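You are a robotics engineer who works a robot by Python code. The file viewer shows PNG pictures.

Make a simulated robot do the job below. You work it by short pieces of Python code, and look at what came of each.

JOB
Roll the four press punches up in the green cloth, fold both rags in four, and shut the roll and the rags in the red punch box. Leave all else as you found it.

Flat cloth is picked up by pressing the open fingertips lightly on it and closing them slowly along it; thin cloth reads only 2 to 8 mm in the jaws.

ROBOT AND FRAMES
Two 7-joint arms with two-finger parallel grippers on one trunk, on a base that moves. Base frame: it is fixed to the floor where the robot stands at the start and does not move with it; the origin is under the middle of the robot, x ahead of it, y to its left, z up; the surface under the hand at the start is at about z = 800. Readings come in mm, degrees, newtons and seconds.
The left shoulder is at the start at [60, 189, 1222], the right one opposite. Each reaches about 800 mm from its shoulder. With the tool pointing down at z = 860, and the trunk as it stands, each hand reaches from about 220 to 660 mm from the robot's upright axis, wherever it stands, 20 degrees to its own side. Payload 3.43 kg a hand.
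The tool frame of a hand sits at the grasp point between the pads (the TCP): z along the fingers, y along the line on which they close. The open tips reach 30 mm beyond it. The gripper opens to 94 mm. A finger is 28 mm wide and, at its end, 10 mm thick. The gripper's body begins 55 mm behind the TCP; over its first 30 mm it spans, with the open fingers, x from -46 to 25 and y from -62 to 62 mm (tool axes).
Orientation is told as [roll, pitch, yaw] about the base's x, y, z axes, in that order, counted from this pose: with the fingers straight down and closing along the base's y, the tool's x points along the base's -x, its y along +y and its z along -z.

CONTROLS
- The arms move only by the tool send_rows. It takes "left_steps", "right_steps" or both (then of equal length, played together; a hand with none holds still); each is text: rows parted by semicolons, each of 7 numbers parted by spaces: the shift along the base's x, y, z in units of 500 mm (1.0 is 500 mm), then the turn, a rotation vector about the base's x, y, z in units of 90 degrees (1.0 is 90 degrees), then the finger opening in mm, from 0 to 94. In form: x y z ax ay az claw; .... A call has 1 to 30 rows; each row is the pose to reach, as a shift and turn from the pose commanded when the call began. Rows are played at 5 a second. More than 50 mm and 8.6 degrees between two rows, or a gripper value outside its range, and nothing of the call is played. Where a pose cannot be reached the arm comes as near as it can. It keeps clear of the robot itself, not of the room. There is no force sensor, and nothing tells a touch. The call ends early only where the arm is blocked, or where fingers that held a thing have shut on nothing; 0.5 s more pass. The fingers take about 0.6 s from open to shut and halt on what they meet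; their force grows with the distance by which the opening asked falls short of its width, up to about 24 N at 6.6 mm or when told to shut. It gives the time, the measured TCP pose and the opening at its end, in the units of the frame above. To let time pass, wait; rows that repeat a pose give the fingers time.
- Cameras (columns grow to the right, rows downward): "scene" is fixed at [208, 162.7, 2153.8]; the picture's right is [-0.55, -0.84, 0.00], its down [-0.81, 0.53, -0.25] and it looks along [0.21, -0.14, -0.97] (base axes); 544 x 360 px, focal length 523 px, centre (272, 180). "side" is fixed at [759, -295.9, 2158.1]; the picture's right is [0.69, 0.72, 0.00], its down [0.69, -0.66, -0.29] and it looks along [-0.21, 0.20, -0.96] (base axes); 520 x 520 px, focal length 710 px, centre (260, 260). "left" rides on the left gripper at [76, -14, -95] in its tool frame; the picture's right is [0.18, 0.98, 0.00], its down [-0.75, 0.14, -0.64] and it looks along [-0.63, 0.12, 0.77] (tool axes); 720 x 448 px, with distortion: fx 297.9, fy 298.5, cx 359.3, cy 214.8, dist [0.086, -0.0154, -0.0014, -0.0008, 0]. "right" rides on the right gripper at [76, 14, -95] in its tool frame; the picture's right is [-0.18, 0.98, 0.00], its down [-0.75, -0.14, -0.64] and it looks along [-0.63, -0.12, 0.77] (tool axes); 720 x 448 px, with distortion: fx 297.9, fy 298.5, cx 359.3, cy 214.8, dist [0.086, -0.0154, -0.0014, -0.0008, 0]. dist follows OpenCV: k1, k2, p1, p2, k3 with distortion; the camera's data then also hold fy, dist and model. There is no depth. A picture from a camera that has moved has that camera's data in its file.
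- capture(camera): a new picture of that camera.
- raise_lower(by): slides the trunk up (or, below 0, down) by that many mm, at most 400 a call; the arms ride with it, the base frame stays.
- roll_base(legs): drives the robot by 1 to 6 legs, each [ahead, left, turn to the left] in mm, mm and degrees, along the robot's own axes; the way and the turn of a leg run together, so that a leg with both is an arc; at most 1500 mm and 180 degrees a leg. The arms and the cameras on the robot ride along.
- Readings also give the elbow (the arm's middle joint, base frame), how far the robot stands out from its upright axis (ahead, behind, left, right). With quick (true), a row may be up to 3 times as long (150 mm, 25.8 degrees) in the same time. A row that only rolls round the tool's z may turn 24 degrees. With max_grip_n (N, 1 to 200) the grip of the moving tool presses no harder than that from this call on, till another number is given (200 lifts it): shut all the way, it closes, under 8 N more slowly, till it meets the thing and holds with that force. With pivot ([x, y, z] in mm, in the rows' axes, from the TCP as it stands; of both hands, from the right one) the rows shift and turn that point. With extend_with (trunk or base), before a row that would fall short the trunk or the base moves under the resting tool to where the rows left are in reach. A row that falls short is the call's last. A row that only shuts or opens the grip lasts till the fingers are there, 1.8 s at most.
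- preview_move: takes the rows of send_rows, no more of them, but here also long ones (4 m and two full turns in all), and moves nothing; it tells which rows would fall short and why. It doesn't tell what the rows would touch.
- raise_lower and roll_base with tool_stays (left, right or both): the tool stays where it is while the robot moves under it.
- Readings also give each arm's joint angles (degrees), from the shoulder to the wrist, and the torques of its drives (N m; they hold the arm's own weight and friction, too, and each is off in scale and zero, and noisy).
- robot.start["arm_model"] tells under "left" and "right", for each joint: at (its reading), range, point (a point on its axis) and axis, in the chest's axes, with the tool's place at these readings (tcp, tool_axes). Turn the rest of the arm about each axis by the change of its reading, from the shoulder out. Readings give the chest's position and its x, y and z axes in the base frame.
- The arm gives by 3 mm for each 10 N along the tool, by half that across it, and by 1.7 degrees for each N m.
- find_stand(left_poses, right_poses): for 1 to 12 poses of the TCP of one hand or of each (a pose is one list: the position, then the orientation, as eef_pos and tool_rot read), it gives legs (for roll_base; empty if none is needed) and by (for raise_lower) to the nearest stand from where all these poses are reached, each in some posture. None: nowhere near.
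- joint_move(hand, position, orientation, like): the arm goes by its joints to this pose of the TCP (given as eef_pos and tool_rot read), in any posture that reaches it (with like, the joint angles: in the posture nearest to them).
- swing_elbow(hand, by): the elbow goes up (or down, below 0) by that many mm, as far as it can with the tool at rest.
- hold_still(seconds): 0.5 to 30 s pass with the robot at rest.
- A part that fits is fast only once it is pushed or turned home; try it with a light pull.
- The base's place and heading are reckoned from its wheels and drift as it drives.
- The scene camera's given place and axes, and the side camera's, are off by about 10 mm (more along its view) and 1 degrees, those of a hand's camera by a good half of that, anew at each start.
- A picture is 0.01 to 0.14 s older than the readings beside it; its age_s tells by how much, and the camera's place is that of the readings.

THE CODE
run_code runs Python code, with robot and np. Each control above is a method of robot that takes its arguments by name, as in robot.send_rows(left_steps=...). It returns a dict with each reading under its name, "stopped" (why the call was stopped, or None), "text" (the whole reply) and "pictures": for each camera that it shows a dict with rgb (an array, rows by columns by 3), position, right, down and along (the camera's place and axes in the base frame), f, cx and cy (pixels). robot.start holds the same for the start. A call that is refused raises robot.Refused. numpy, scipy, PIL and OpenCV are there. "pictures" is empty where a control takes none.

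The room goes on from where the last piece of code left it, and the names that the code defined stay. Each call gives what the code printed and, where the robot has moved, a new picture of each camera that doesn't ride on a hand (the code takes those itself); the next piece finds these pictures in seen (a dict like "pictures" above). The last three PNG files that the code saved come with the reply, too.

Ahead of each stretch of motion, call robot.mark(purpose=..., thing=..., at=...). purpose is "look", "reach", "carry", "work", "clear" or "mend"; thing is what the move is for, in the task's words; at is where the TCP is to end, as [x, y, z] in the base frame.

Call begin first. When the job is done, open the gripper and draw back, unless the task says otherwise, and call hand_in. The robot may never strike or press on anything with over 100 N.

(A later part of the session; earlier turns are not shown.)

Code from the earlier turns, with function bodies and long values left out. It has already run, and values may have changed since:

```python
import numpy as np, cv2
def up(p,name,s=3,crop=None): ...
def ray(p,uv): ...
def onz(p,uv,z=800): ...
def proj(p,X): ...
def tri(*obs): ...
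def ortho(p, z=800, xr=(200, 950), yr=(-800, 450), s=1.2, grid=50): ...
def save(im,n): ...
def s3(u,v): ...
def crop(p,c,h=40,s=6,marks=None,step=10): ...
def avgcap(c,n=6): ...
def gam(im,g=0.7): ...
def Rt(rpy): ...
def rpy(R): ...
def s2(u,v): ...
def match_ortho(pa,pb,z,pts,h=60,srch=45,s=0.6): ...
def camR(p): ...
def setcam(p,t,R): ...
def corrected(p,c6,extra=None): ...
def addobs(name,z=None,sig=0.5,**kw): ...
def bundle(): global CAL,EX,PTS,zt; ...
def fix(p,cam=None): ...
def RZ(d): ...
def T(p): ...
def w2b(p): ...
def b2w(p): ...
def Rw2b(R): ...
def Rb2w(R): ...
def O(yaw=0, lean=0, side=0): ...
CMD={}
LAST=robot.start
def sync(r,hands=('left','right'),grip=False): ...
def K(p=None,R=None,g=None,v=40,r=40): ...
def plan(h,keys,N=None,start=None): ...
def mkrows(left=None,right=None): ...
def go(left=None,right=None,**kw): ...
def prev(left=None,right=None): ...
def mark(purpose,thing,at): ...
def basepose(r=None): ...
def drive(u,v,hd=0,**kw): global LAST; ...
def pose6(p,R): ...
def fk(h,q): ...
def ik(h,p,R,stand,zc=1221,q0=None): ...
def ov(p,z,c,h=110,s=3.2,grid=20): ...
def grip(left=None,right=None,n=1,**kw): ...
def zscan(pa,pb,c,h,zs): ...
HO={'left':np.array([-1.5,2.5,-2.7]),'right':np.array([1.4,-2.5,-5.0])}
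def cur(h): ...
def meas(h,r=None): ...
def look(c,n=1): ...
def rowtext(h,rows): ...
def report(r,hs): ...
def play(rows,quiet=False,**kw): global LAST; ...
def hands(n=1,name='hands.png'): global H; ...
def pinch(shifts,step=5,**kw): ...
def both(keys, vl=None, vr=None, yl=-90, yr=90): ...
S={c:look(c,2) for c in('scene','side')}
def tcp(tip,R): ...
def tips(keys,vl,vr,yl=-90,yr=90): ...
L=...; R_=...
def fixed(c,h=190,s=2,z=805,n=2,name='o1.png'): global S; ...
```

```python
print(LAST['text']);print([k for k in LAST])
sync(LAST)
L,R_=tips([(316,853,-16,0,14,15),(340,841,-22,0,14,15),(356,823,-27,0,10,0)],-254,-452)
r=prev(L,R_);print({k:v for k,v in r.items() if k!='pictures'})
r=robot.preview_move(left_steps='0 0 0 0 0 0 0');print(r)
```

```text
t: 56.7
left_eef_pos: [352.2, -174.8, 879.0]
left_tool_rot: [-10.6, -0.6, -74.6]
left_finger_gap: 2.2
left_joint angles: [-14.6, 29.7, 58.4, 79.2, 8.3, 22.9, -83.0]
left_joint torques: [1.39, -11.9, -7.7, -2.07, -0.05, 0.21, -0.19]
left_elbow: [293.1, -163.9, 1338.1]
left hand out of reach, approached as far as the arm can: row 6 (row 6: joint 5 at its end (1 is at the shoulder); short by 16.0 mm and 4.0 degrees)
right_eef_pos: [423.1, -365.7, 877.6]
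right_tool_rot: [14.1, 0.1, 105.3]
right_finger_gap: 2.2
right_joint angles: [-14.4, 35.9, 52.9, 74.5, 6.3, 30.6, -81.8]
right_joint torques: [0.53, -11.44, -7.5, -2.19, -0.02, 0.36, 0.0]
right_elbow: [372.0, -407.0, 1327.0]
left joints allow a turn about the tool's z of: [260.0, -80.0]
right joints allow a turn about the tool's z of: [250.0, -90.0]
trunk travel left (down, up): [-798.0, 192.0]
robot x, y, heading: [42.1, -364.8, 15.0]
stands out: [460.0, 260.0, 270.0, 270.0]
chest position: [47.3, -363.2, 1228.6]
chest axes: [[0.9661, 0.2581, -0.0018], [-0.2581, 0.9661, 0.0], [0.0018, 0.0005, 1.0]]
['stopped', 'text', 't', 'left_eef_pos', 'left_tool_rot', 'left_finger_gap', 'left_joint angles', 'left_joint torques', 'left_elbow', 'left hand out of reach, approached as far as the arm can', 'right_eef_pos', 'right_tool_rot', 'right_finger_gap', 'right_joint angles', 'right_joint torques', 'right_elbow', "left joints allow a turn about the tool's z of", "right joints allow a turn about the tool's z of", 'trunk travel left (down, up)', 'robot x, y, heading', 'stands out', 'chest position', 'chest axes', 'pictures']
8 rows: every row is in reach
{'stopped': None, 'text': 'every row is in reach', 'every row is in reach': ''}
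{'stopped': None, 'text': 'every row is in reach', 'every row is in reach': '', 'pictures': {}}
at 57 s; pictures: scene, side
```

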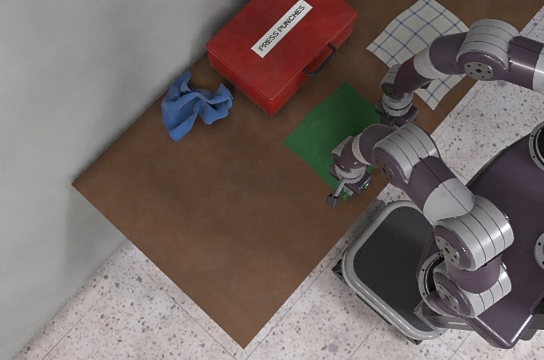

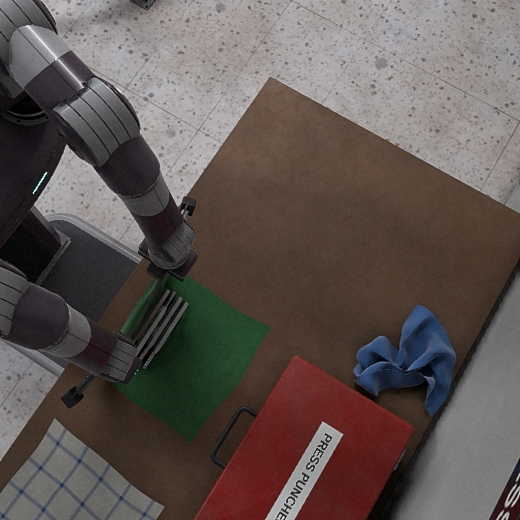

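```python
def play(rows,quiet=False,check=True,**kw):
    global LAST
    N=len(next(iter(rows.values())));nch=int(np.ceil(N/30));sz=int(np.ceil(N/nch))
    for i in range(0,N,sz):
        a={h+'_steps':rowtext(h,rows[h][i:i+sz]) for h in rows}
        if check:
            pv=robot.preview_move(**a)
            if 'every row is in reach' not in pv['text']: print(pv['text']);raise RuntimeError('preview')
        r=robot.send_rows(**a,**kw);LAST=r
        for h in rows:
            p,R,g=rows[h][i:i+sz][-1];CMD[h]=[w2b(p+HO[h]),Rw2b(R),g]
        if r['stopped'] or any('out of reach' in k for k in r):
            report(r,rows);print(r['text']);sync(r,list(rows));raise RuntimeError('stopped')
    if not quiet: report(r,rows)
    return r
mark('work','green cloth',L[-1]['p'])
go(L,R_)
hands();fixed((400,-356))
```

```text
left at [ 368.2 -254.2  849.9] rpy [-27.    0.1 -90.1] gap 2.2 err [-1.4 -0.2  0.2] q [-11, 62, 34, 56, 6, 54, -84] tq [-15.1, -8.92, -3.7]
right at [ 369.7 -452.6  849.6] rpy [27.  -0.2 89.8] gap 2.2 err [ 0.1 -0.6 -0.1] q [-11, 64, 31, 57, 6, 55, -84] tq [-14.52, -8.35, -3.12]
 t 58.9 stopped None chest [47.8, -363.4, 1230.5]
at 59 s; pictures: scene, side, hands.png, o1.png
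```

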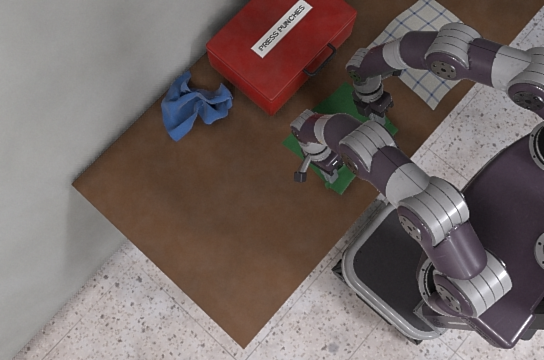

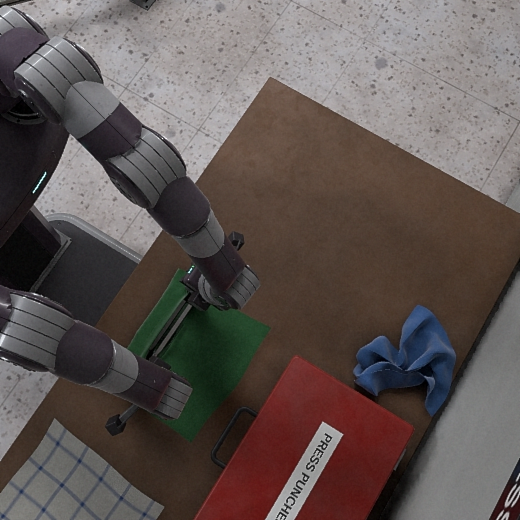

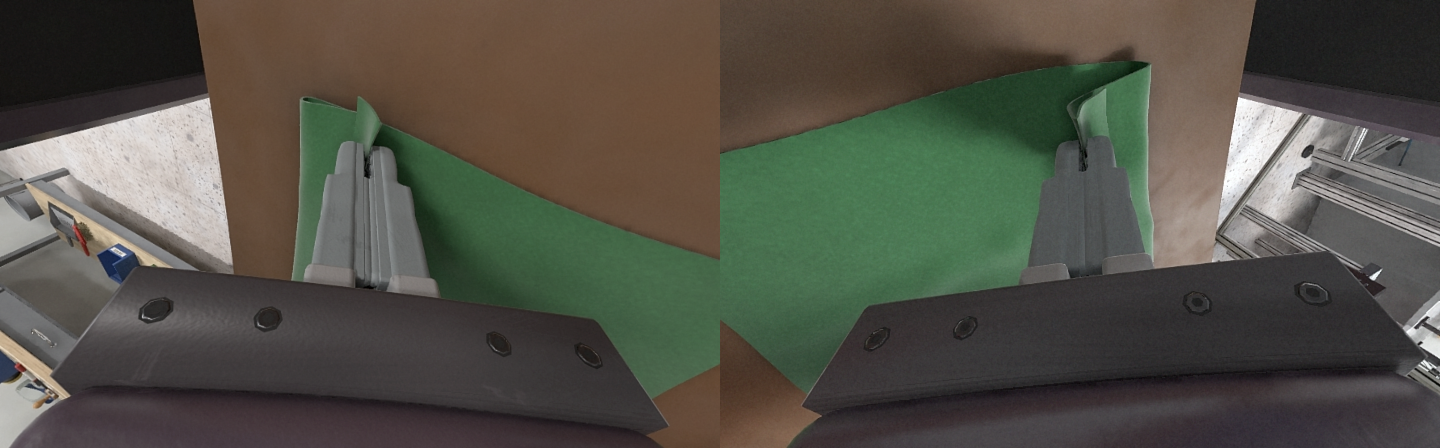

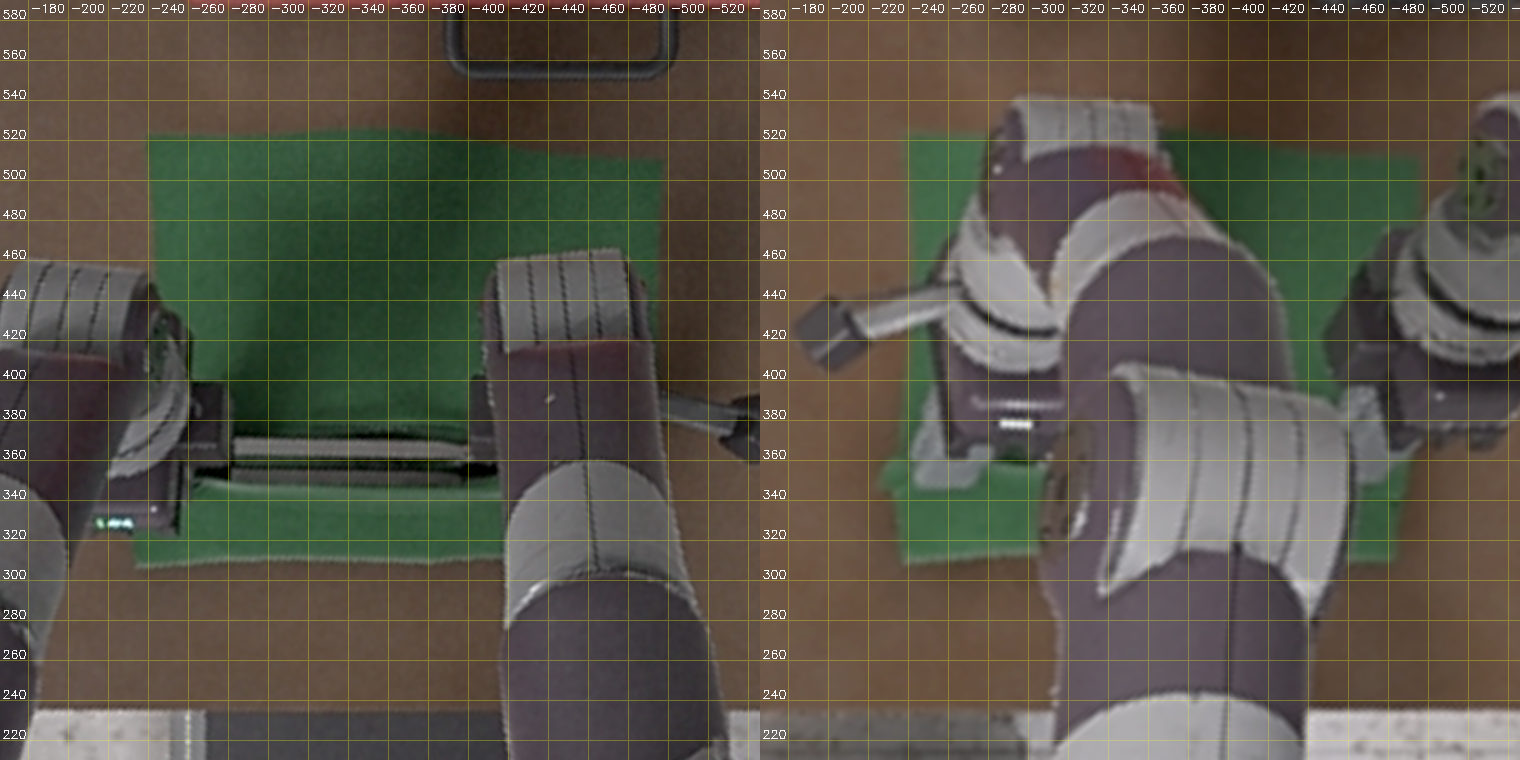

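```python
mark('clear','green cloth',(440,-258,885))
L,R_=tips([(357,824,-25,30,10,0)],-254,-452)
go(L,R_)
hands(name='h0.png')
L,R_=tips([(385,850,-12,30,20,20),(440,862,0,30,25,0)],-258,-455)
go(L,R_)
hands();fixed((400,-356))
```

```text
left at [ 369.1 -254.3  851.8] rpy [-25.1   0.2 -90.1] gap 30.1 err [-0.6 -0.3  0.6] q [-11, 60, 36, 58, 6, 52, -83] tq [-14.54, -8.62, -3.31]
right at [ 370.2 -452.3  850.9] rpy [25.3  0.  89.9] gap 30.4 err [ 0.5 -0.3 -0.3] q [-12, 62, 32, 58, 6, 52, -83] tq [-14.66, -7.97, -2.74]
 t 60.2 stopped None chest [48.3, -363.2, 1230.5]
left at [ 439.8 -257.7  891.6] rpy [ -0.1   0.2 -90. ] gap 30.1 err [-0.2  0.3 -0.4] q [-12, 45, 42, 66, 0, 28, -78] tq [-14.03, -9.82, -4.37]
right at [ 440.5 -455.1  892. ] rpy [ 0.4 -0.2 90. ] gap 30.4 err [ 0.5 -0.1  0. ] q [-12, 47, 39, 66, 1, 28, -79] tq [-13.84, -8.62, -3.4]
 t 62.1 stopped None chest [48.0, -363.4, 1230.5]
at 62 s; pictures: scene, side, h0.png, hands.png, o1.png
```

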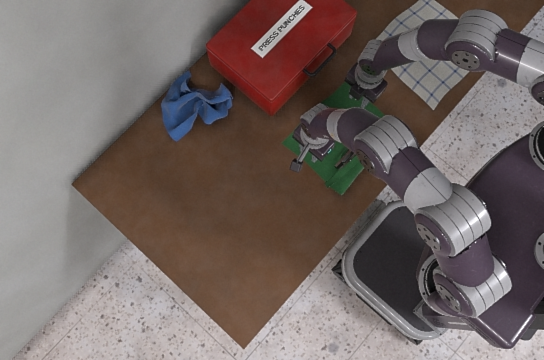

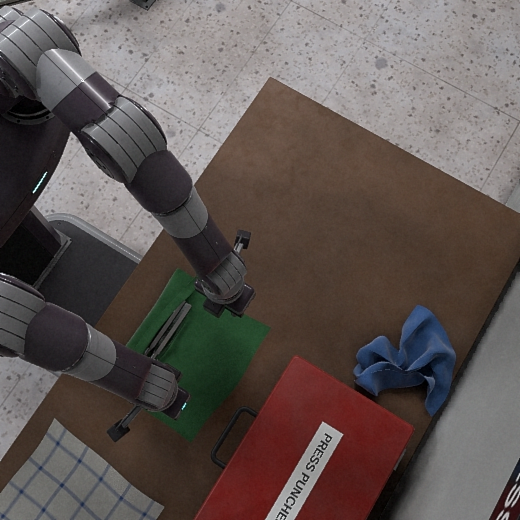

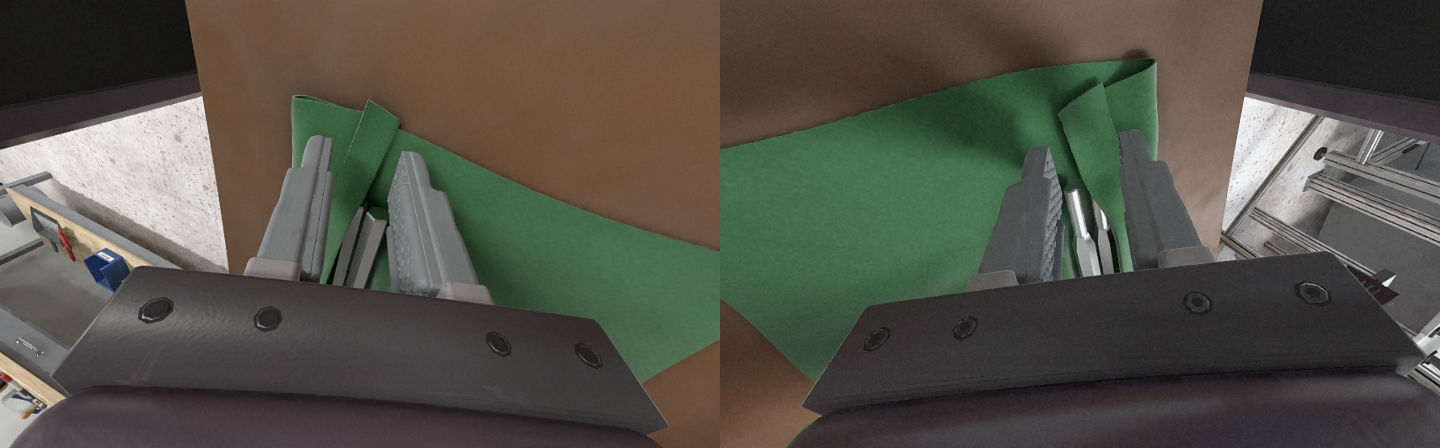

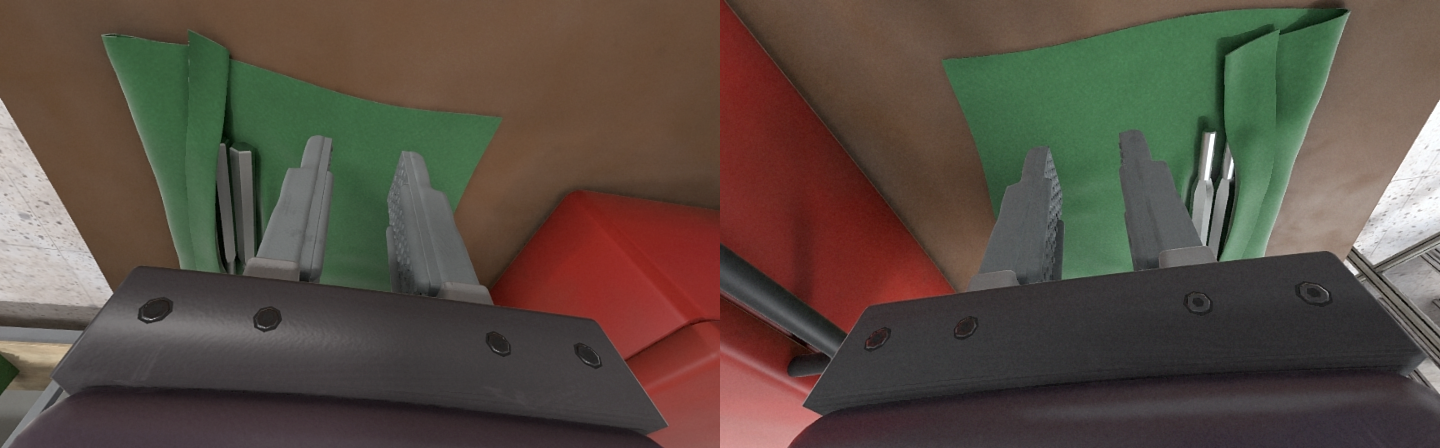

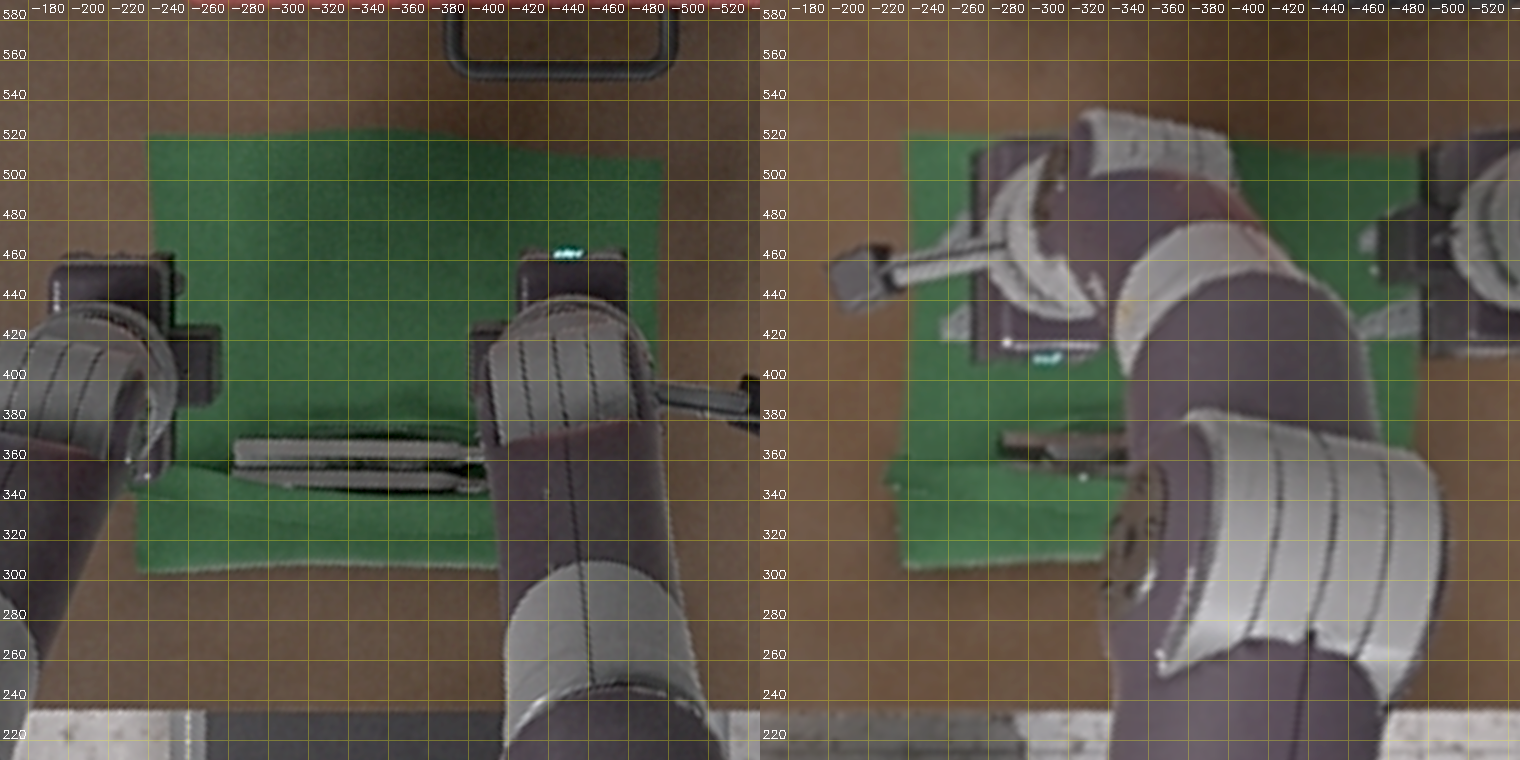

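```python
hands(3)
save(np.vstack([np.hstack([gam(ortho(H['left'],z,(290,410),(-420,-200),3.4,20)),gam(ortho(H['right'],z,(290,410),(-510,-290),3.4,20))]) for z in(805,817)]),'o1.png')
S={k:look(k,6) for k in('scene','side')}
save(gam(ortho(S['side'],817,(290,410),(-500,-200),5,20),.6),'o2.png')
```

```text
at 62 s; pictures: hands.png, o1.png, o2.png
```

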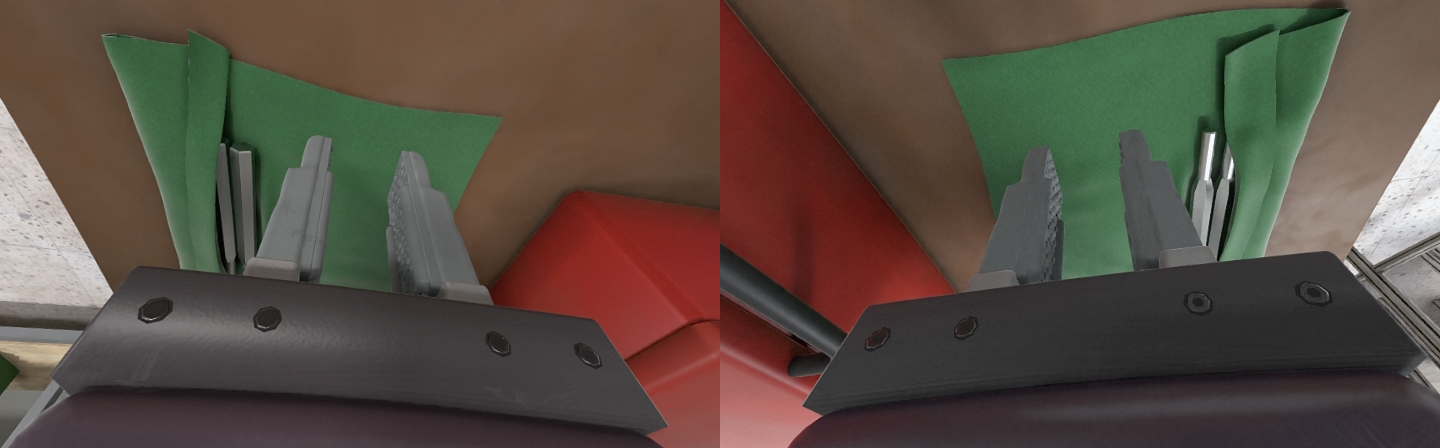

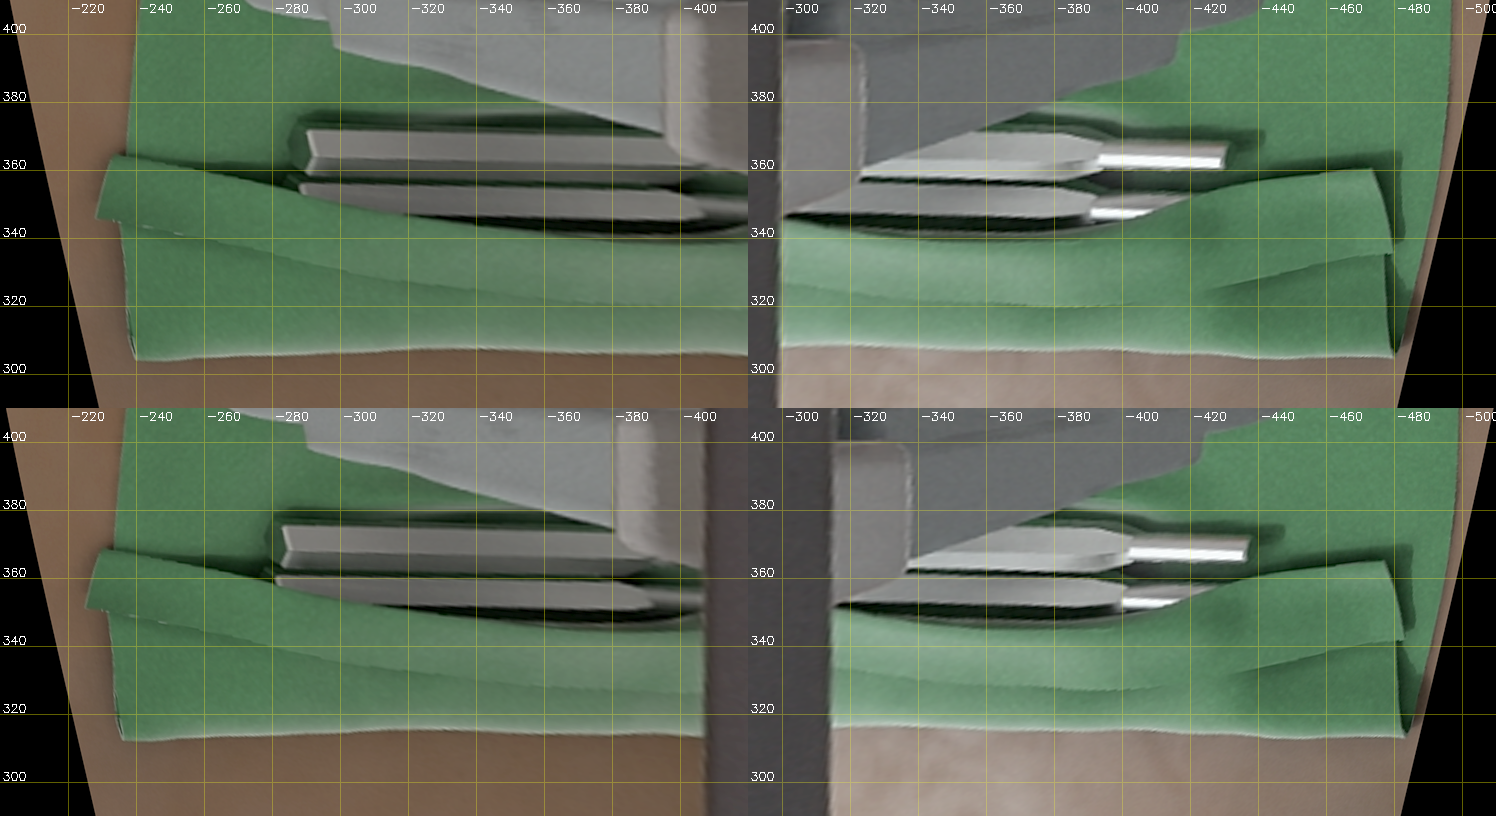

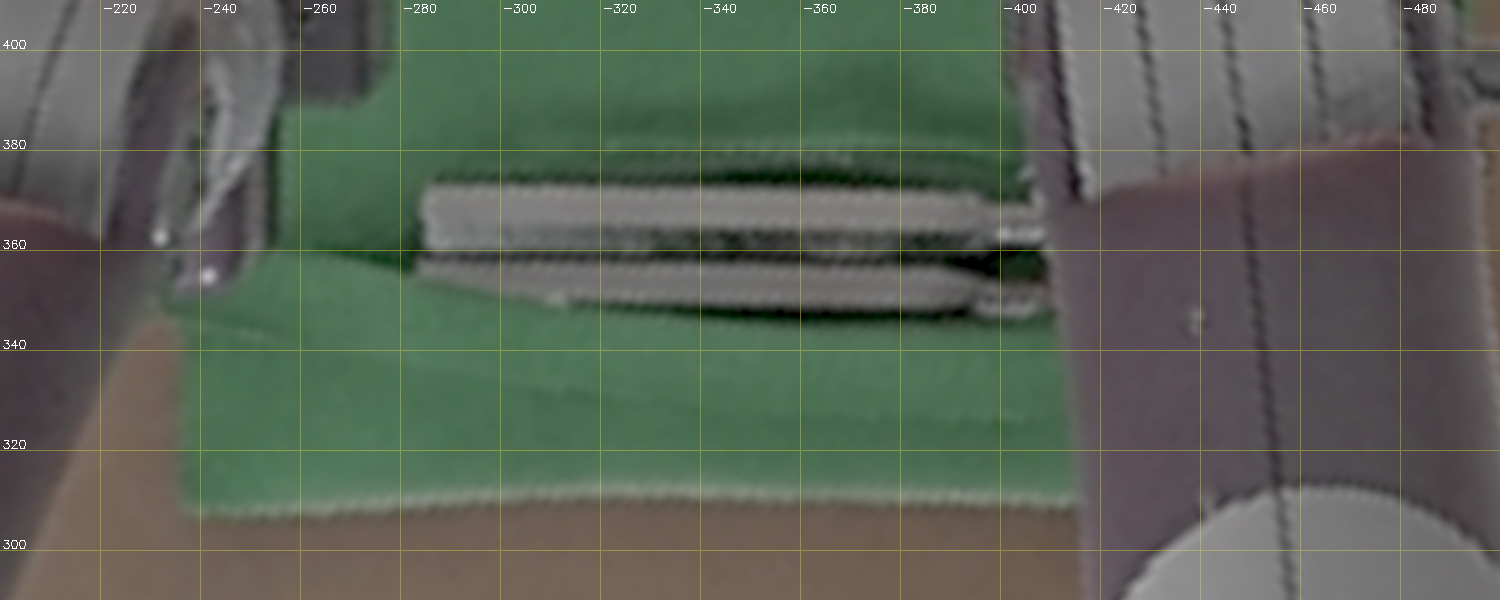

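```python
L,R_=tips([(331,850,0,0,35,20),(329,815.5,0,0,10,0)],-288,-402)
prev(L,R_)
mark('work','green cloth',L[-1]['p'])
go(L,R_)
hands(name='h0.png')
```

```text
8 rows: every row is in reach
left at [ 329.3 -288.1  846. ] rpy [  0.    0.2 -90. ] gap 0.0 err [ 0.3 -0.1  0.5] q [-21, 41, 52, 79, -2, 8, -67] tq [-11.42, -6.81, -2.23]
right at [ 329.3 -402.   846.9] rpy [ 0.1  0.  89.8] gap 0.0 err [0.3 0.  1.4] q [-24, 42, 52, 76, 0, 10, -66] tq [-10.9, -6.17, -0.93]
 t 64.2 stopped None chest [46.6, -363.3, 1232.9]
at 64 s; pictures: scene, side, h0.png
```

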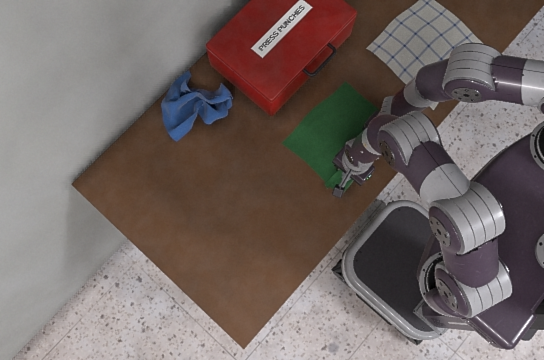

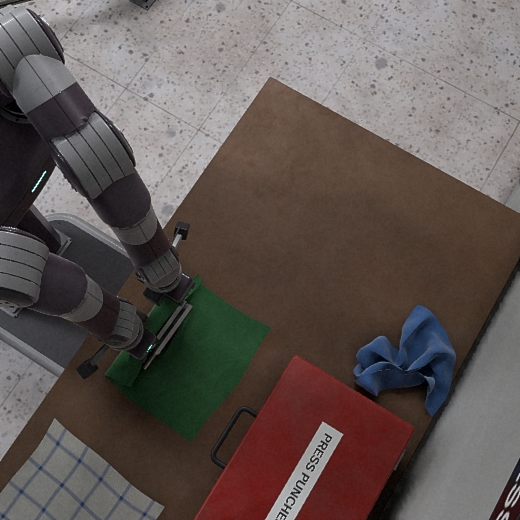

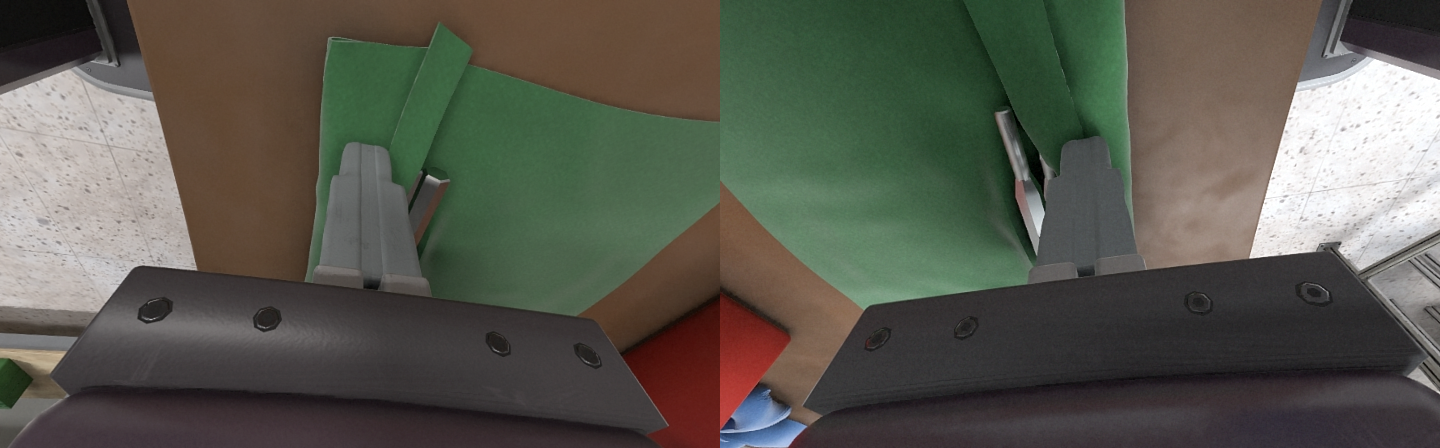

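```python
mark('work','green cloth',(385,-288,844))
go(left=[K((334,-288,844),v=7,r=3),K((385,-288,844),v=9)],right=[K((334,-402,845),v=7,r=3),K((385,-402,845),v=9)])
hands(name='h0.png');fixed((400,-356))
```

```text
left at [ 384.7 -287.9  843.3] rpy [ -0.1   0.3 -90. ] gap 0.0 err [-0.3  0.1 -0.7] q [-18, 48, 45, 70, -1, 17, -71] tq [-14.53, -8.2, -3.05]
right at [ 384.7 -402.5  845.2] rpy [ 0.2  0.  90. ] gap 0.0 err [-0.3 -0.5  0.2] q [-21, 49, 45, 67, 0, 19, -69] tq [-13.19, -7.34, -2.9]
 t 66.3 stopped None chest [47.4, -363.3, 1232.7]
at 66 s; pictures: scene, side, h0.png, o1.png
```

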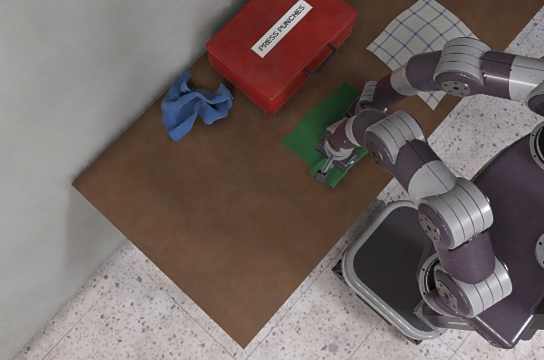

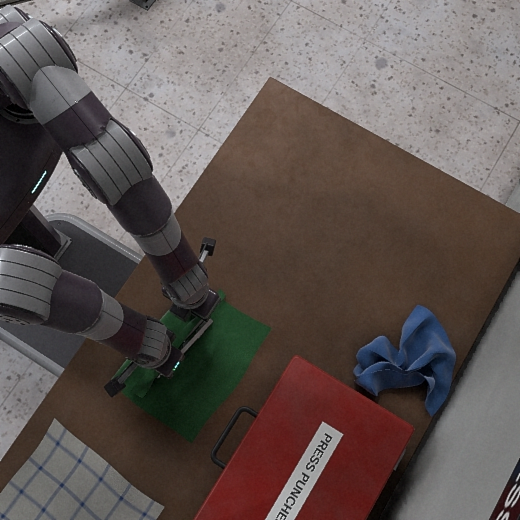

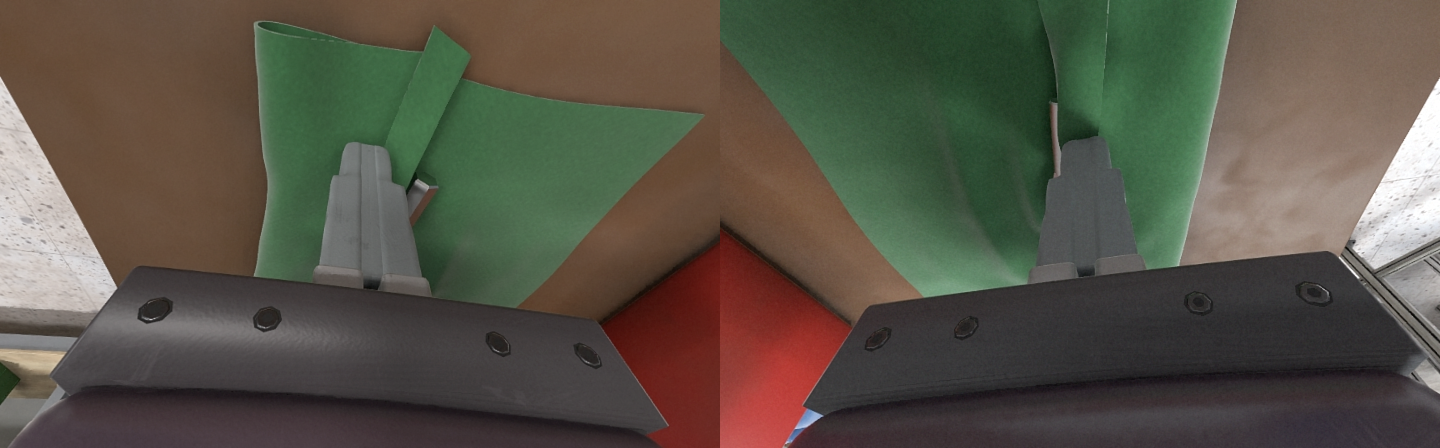

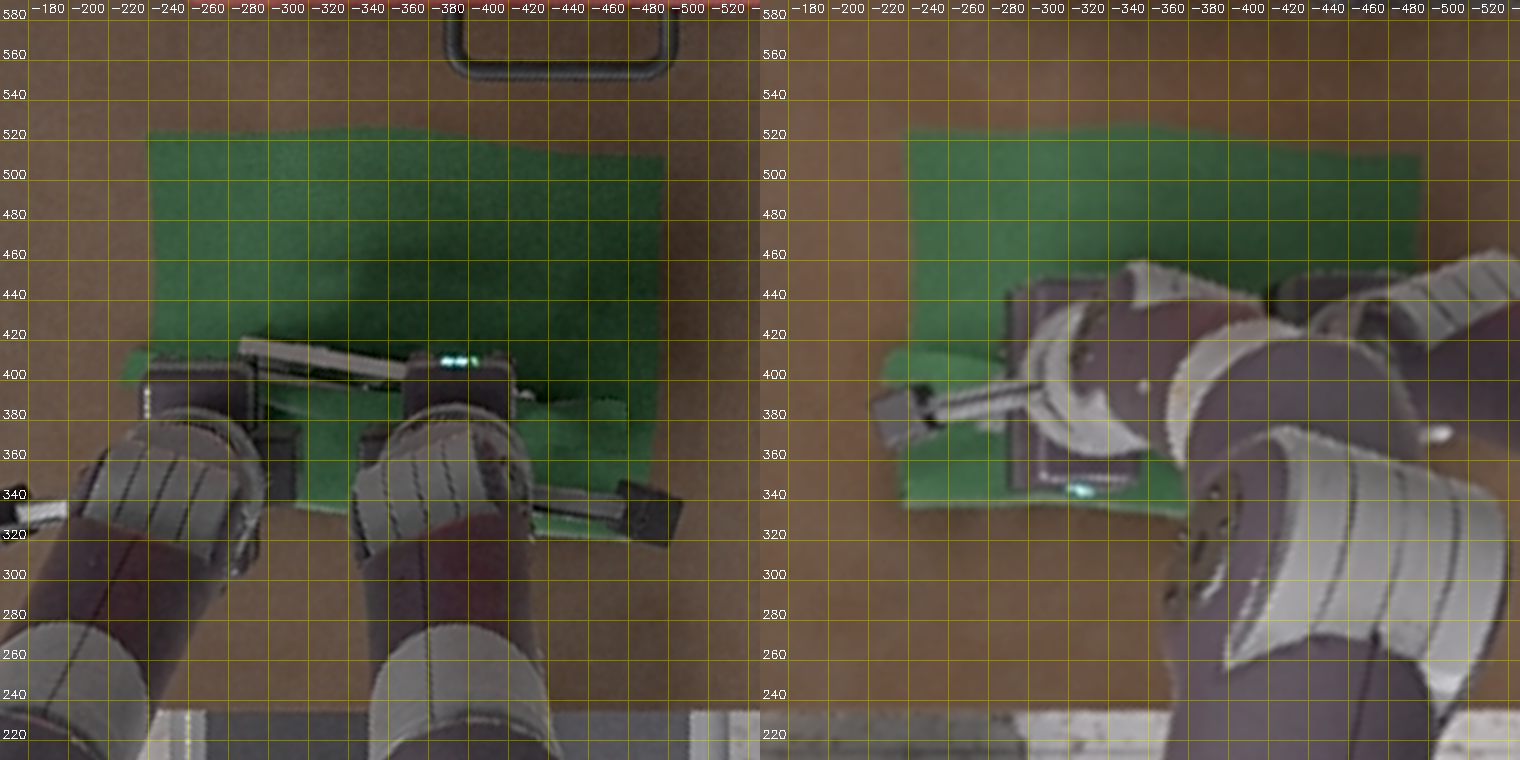

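```python
mark('clear','green cloth',(440,-262,892))
go(left=[K((387,-286,870),None,0,v=20,r=20),K((450,-262,895),None,30)],right=[K((387,-404,870),None,0,v=20,r=20),K((450,-455,895),None,30)])
hands(3)
save(np.vstack([np.hstack([gam(ortho(H['left'],z,(310,440),(-420,-200),3.4,20)),gam(ortho(H['right'],z,(310,440),(-510,-290),3.4,20))]) for z in(812,)]),'o1.png')
S={k:look(k,6) for k in('scene','side')}
save(gam(ortho(S['side'],812,(300,540),(-500,-200),4,20),.6),'o2.png')
```

```text
left at [ 449.8 -262.   894.6] rpy [ -0.1   0.1 -90. ] gap 29.8 err [-0.2  0.  -0.4] q [-12, 48, 37, 66, 0, 29, -77] tq [-15.17, -9.37, -3.48]
right at [ 450.3 -455.8  895. ] rpy [ 0.2 -0.2 90. ] gap 29.8 err [ 0.3 -0.8  0. ] q [-11, 48, 38, 64, 0, 30, -79] tq [-14.34, -8.29, -3.33]
 t 67.8 stopped None chest [48.0, -363.1, 1232.9]
at 68 s; pictures: scene, side, hands.png, o1.png, o2.png
```

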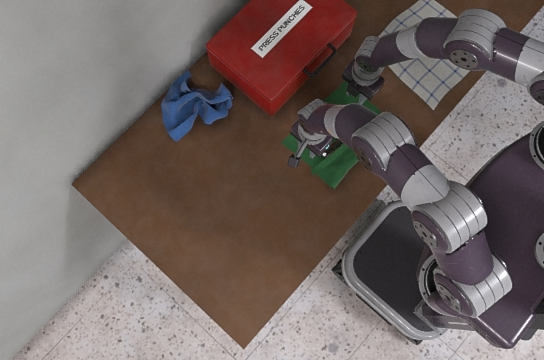

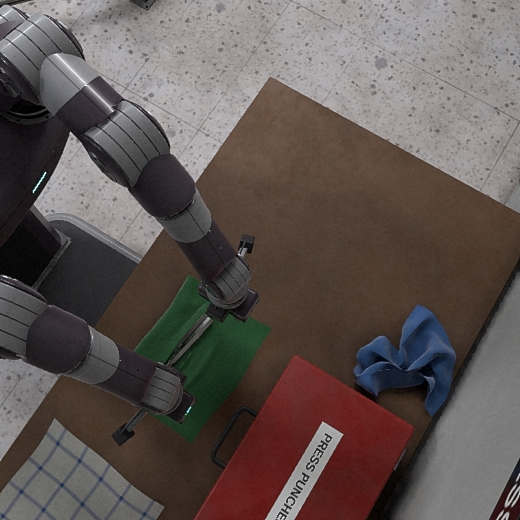

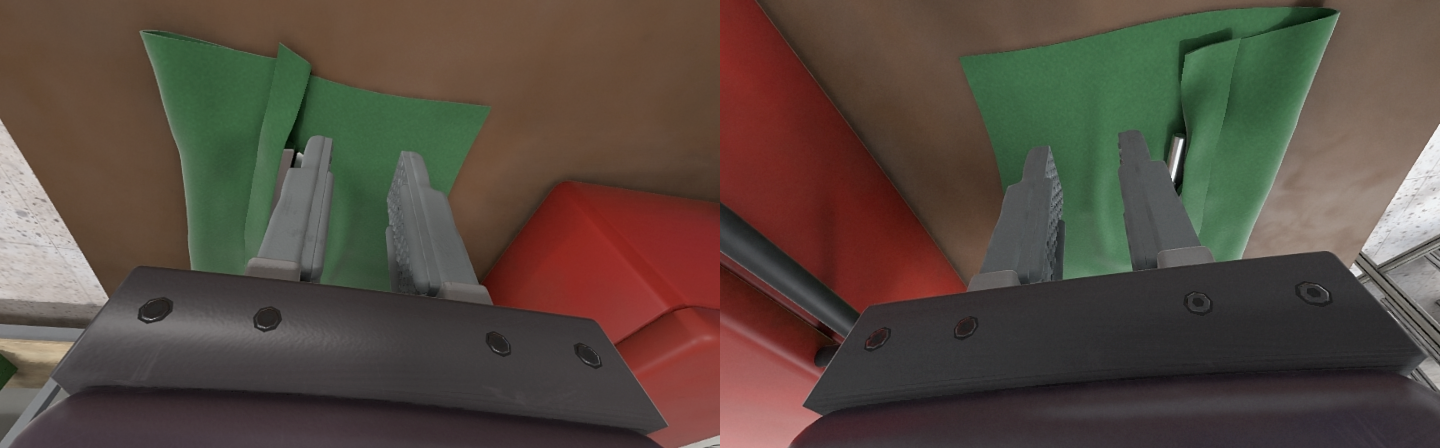

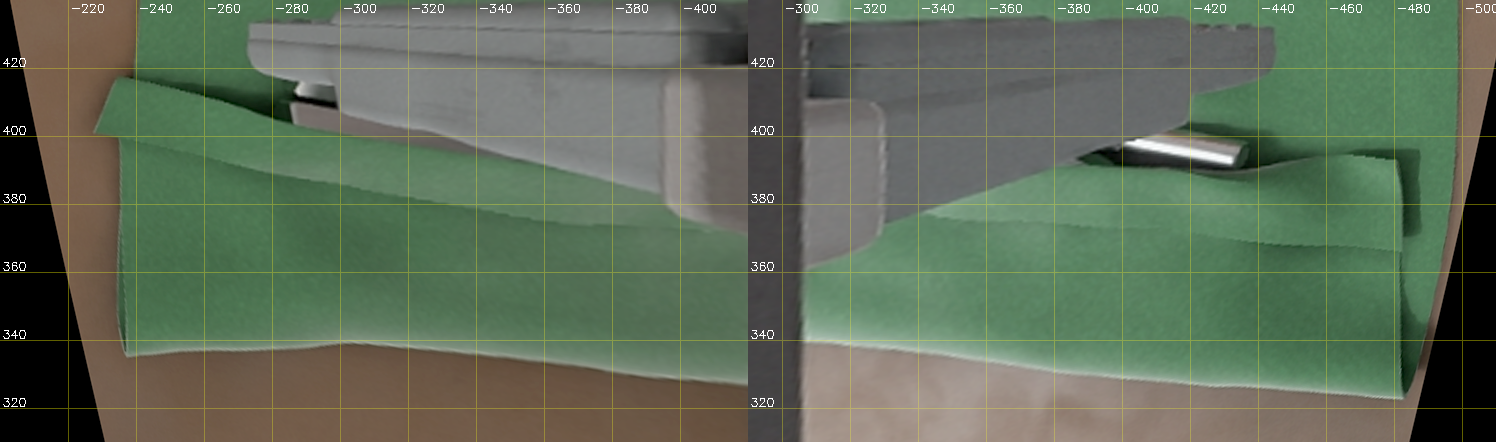

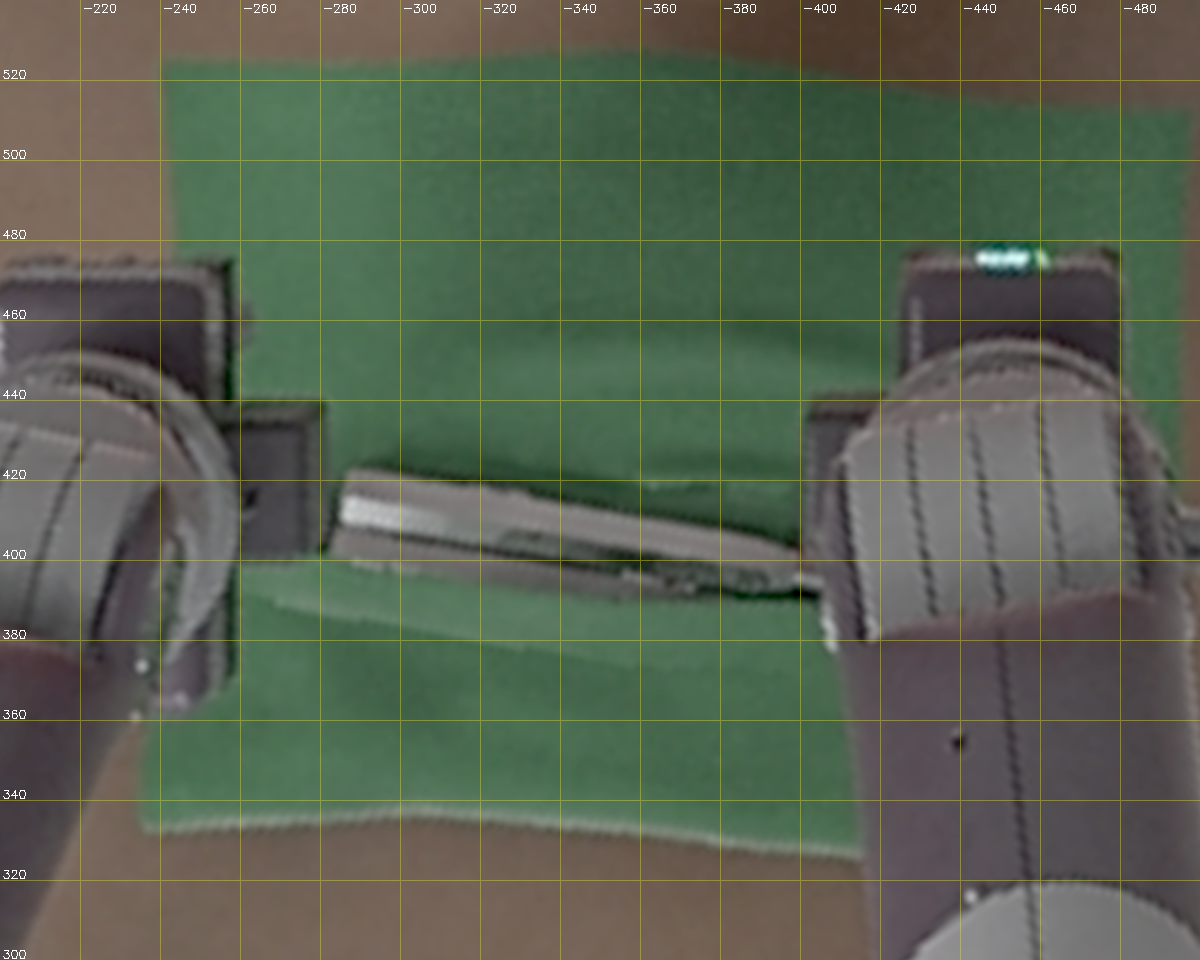

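```python
mark('work','green cloth',(442,-254,832))
go(left=[K((402,-254,862),None,0,v=30,r=15),K((402,-254,832.3),v=10)],right=[K((375,-457,862),None,0,v=30,r=15),K((375,-457,832.3),v=10)])
hands(name='h0.png')
go(left=[K((440,-253,831.8),v=8)],right=[K((425,-458,831.8),v=10)])
hands(name='h1.png');fixed((400,-356))
```

```text
left at [ 402.1 -254.1  833.5] rpy [ -0.2   0.1 -90. ] gap 0.0 err [ 0.1 -0.1  1.2] q [-12, 51, 44, 68, 0, 18, -77] tq [-12.17, -6.86, -2.17]
right at [ 374.9 -457.   833.5] rpy [ 0.2 -0.1 90. ] gap 0.0 err [-0.1  0.   1.2] q [-13, 48, 48, 70, 1, 14, -78] tq [-11.29, -6.76, -2.07]
 t 69.6 stopped None chest [46.8, -363.5, 1233.0]
left at [ 438.6 -253.5  833.4] rpy [ -0.5   0.1 -90. ] gap 0.0 err [-1.4 -0.5  1.6] q [-11, 57, 38, 61, 0, 24, -78] tq [-13.31, -8.17, -3.86]
right at [ 424.5 -458.   833. ] rpy [ 0.4 -0.1 89.9] gap 0.0 err [-0.5  0.   1.2] q [-12, 56, 41, 61, 1, 23, -79] tq [-12.28, -7.79, -3.44]
 t 71.5 stopped None chest [46.2, -363.5, 1233.1]
at 72 s; pictures: scene, side, h0.png, h1.png, o1.png
```

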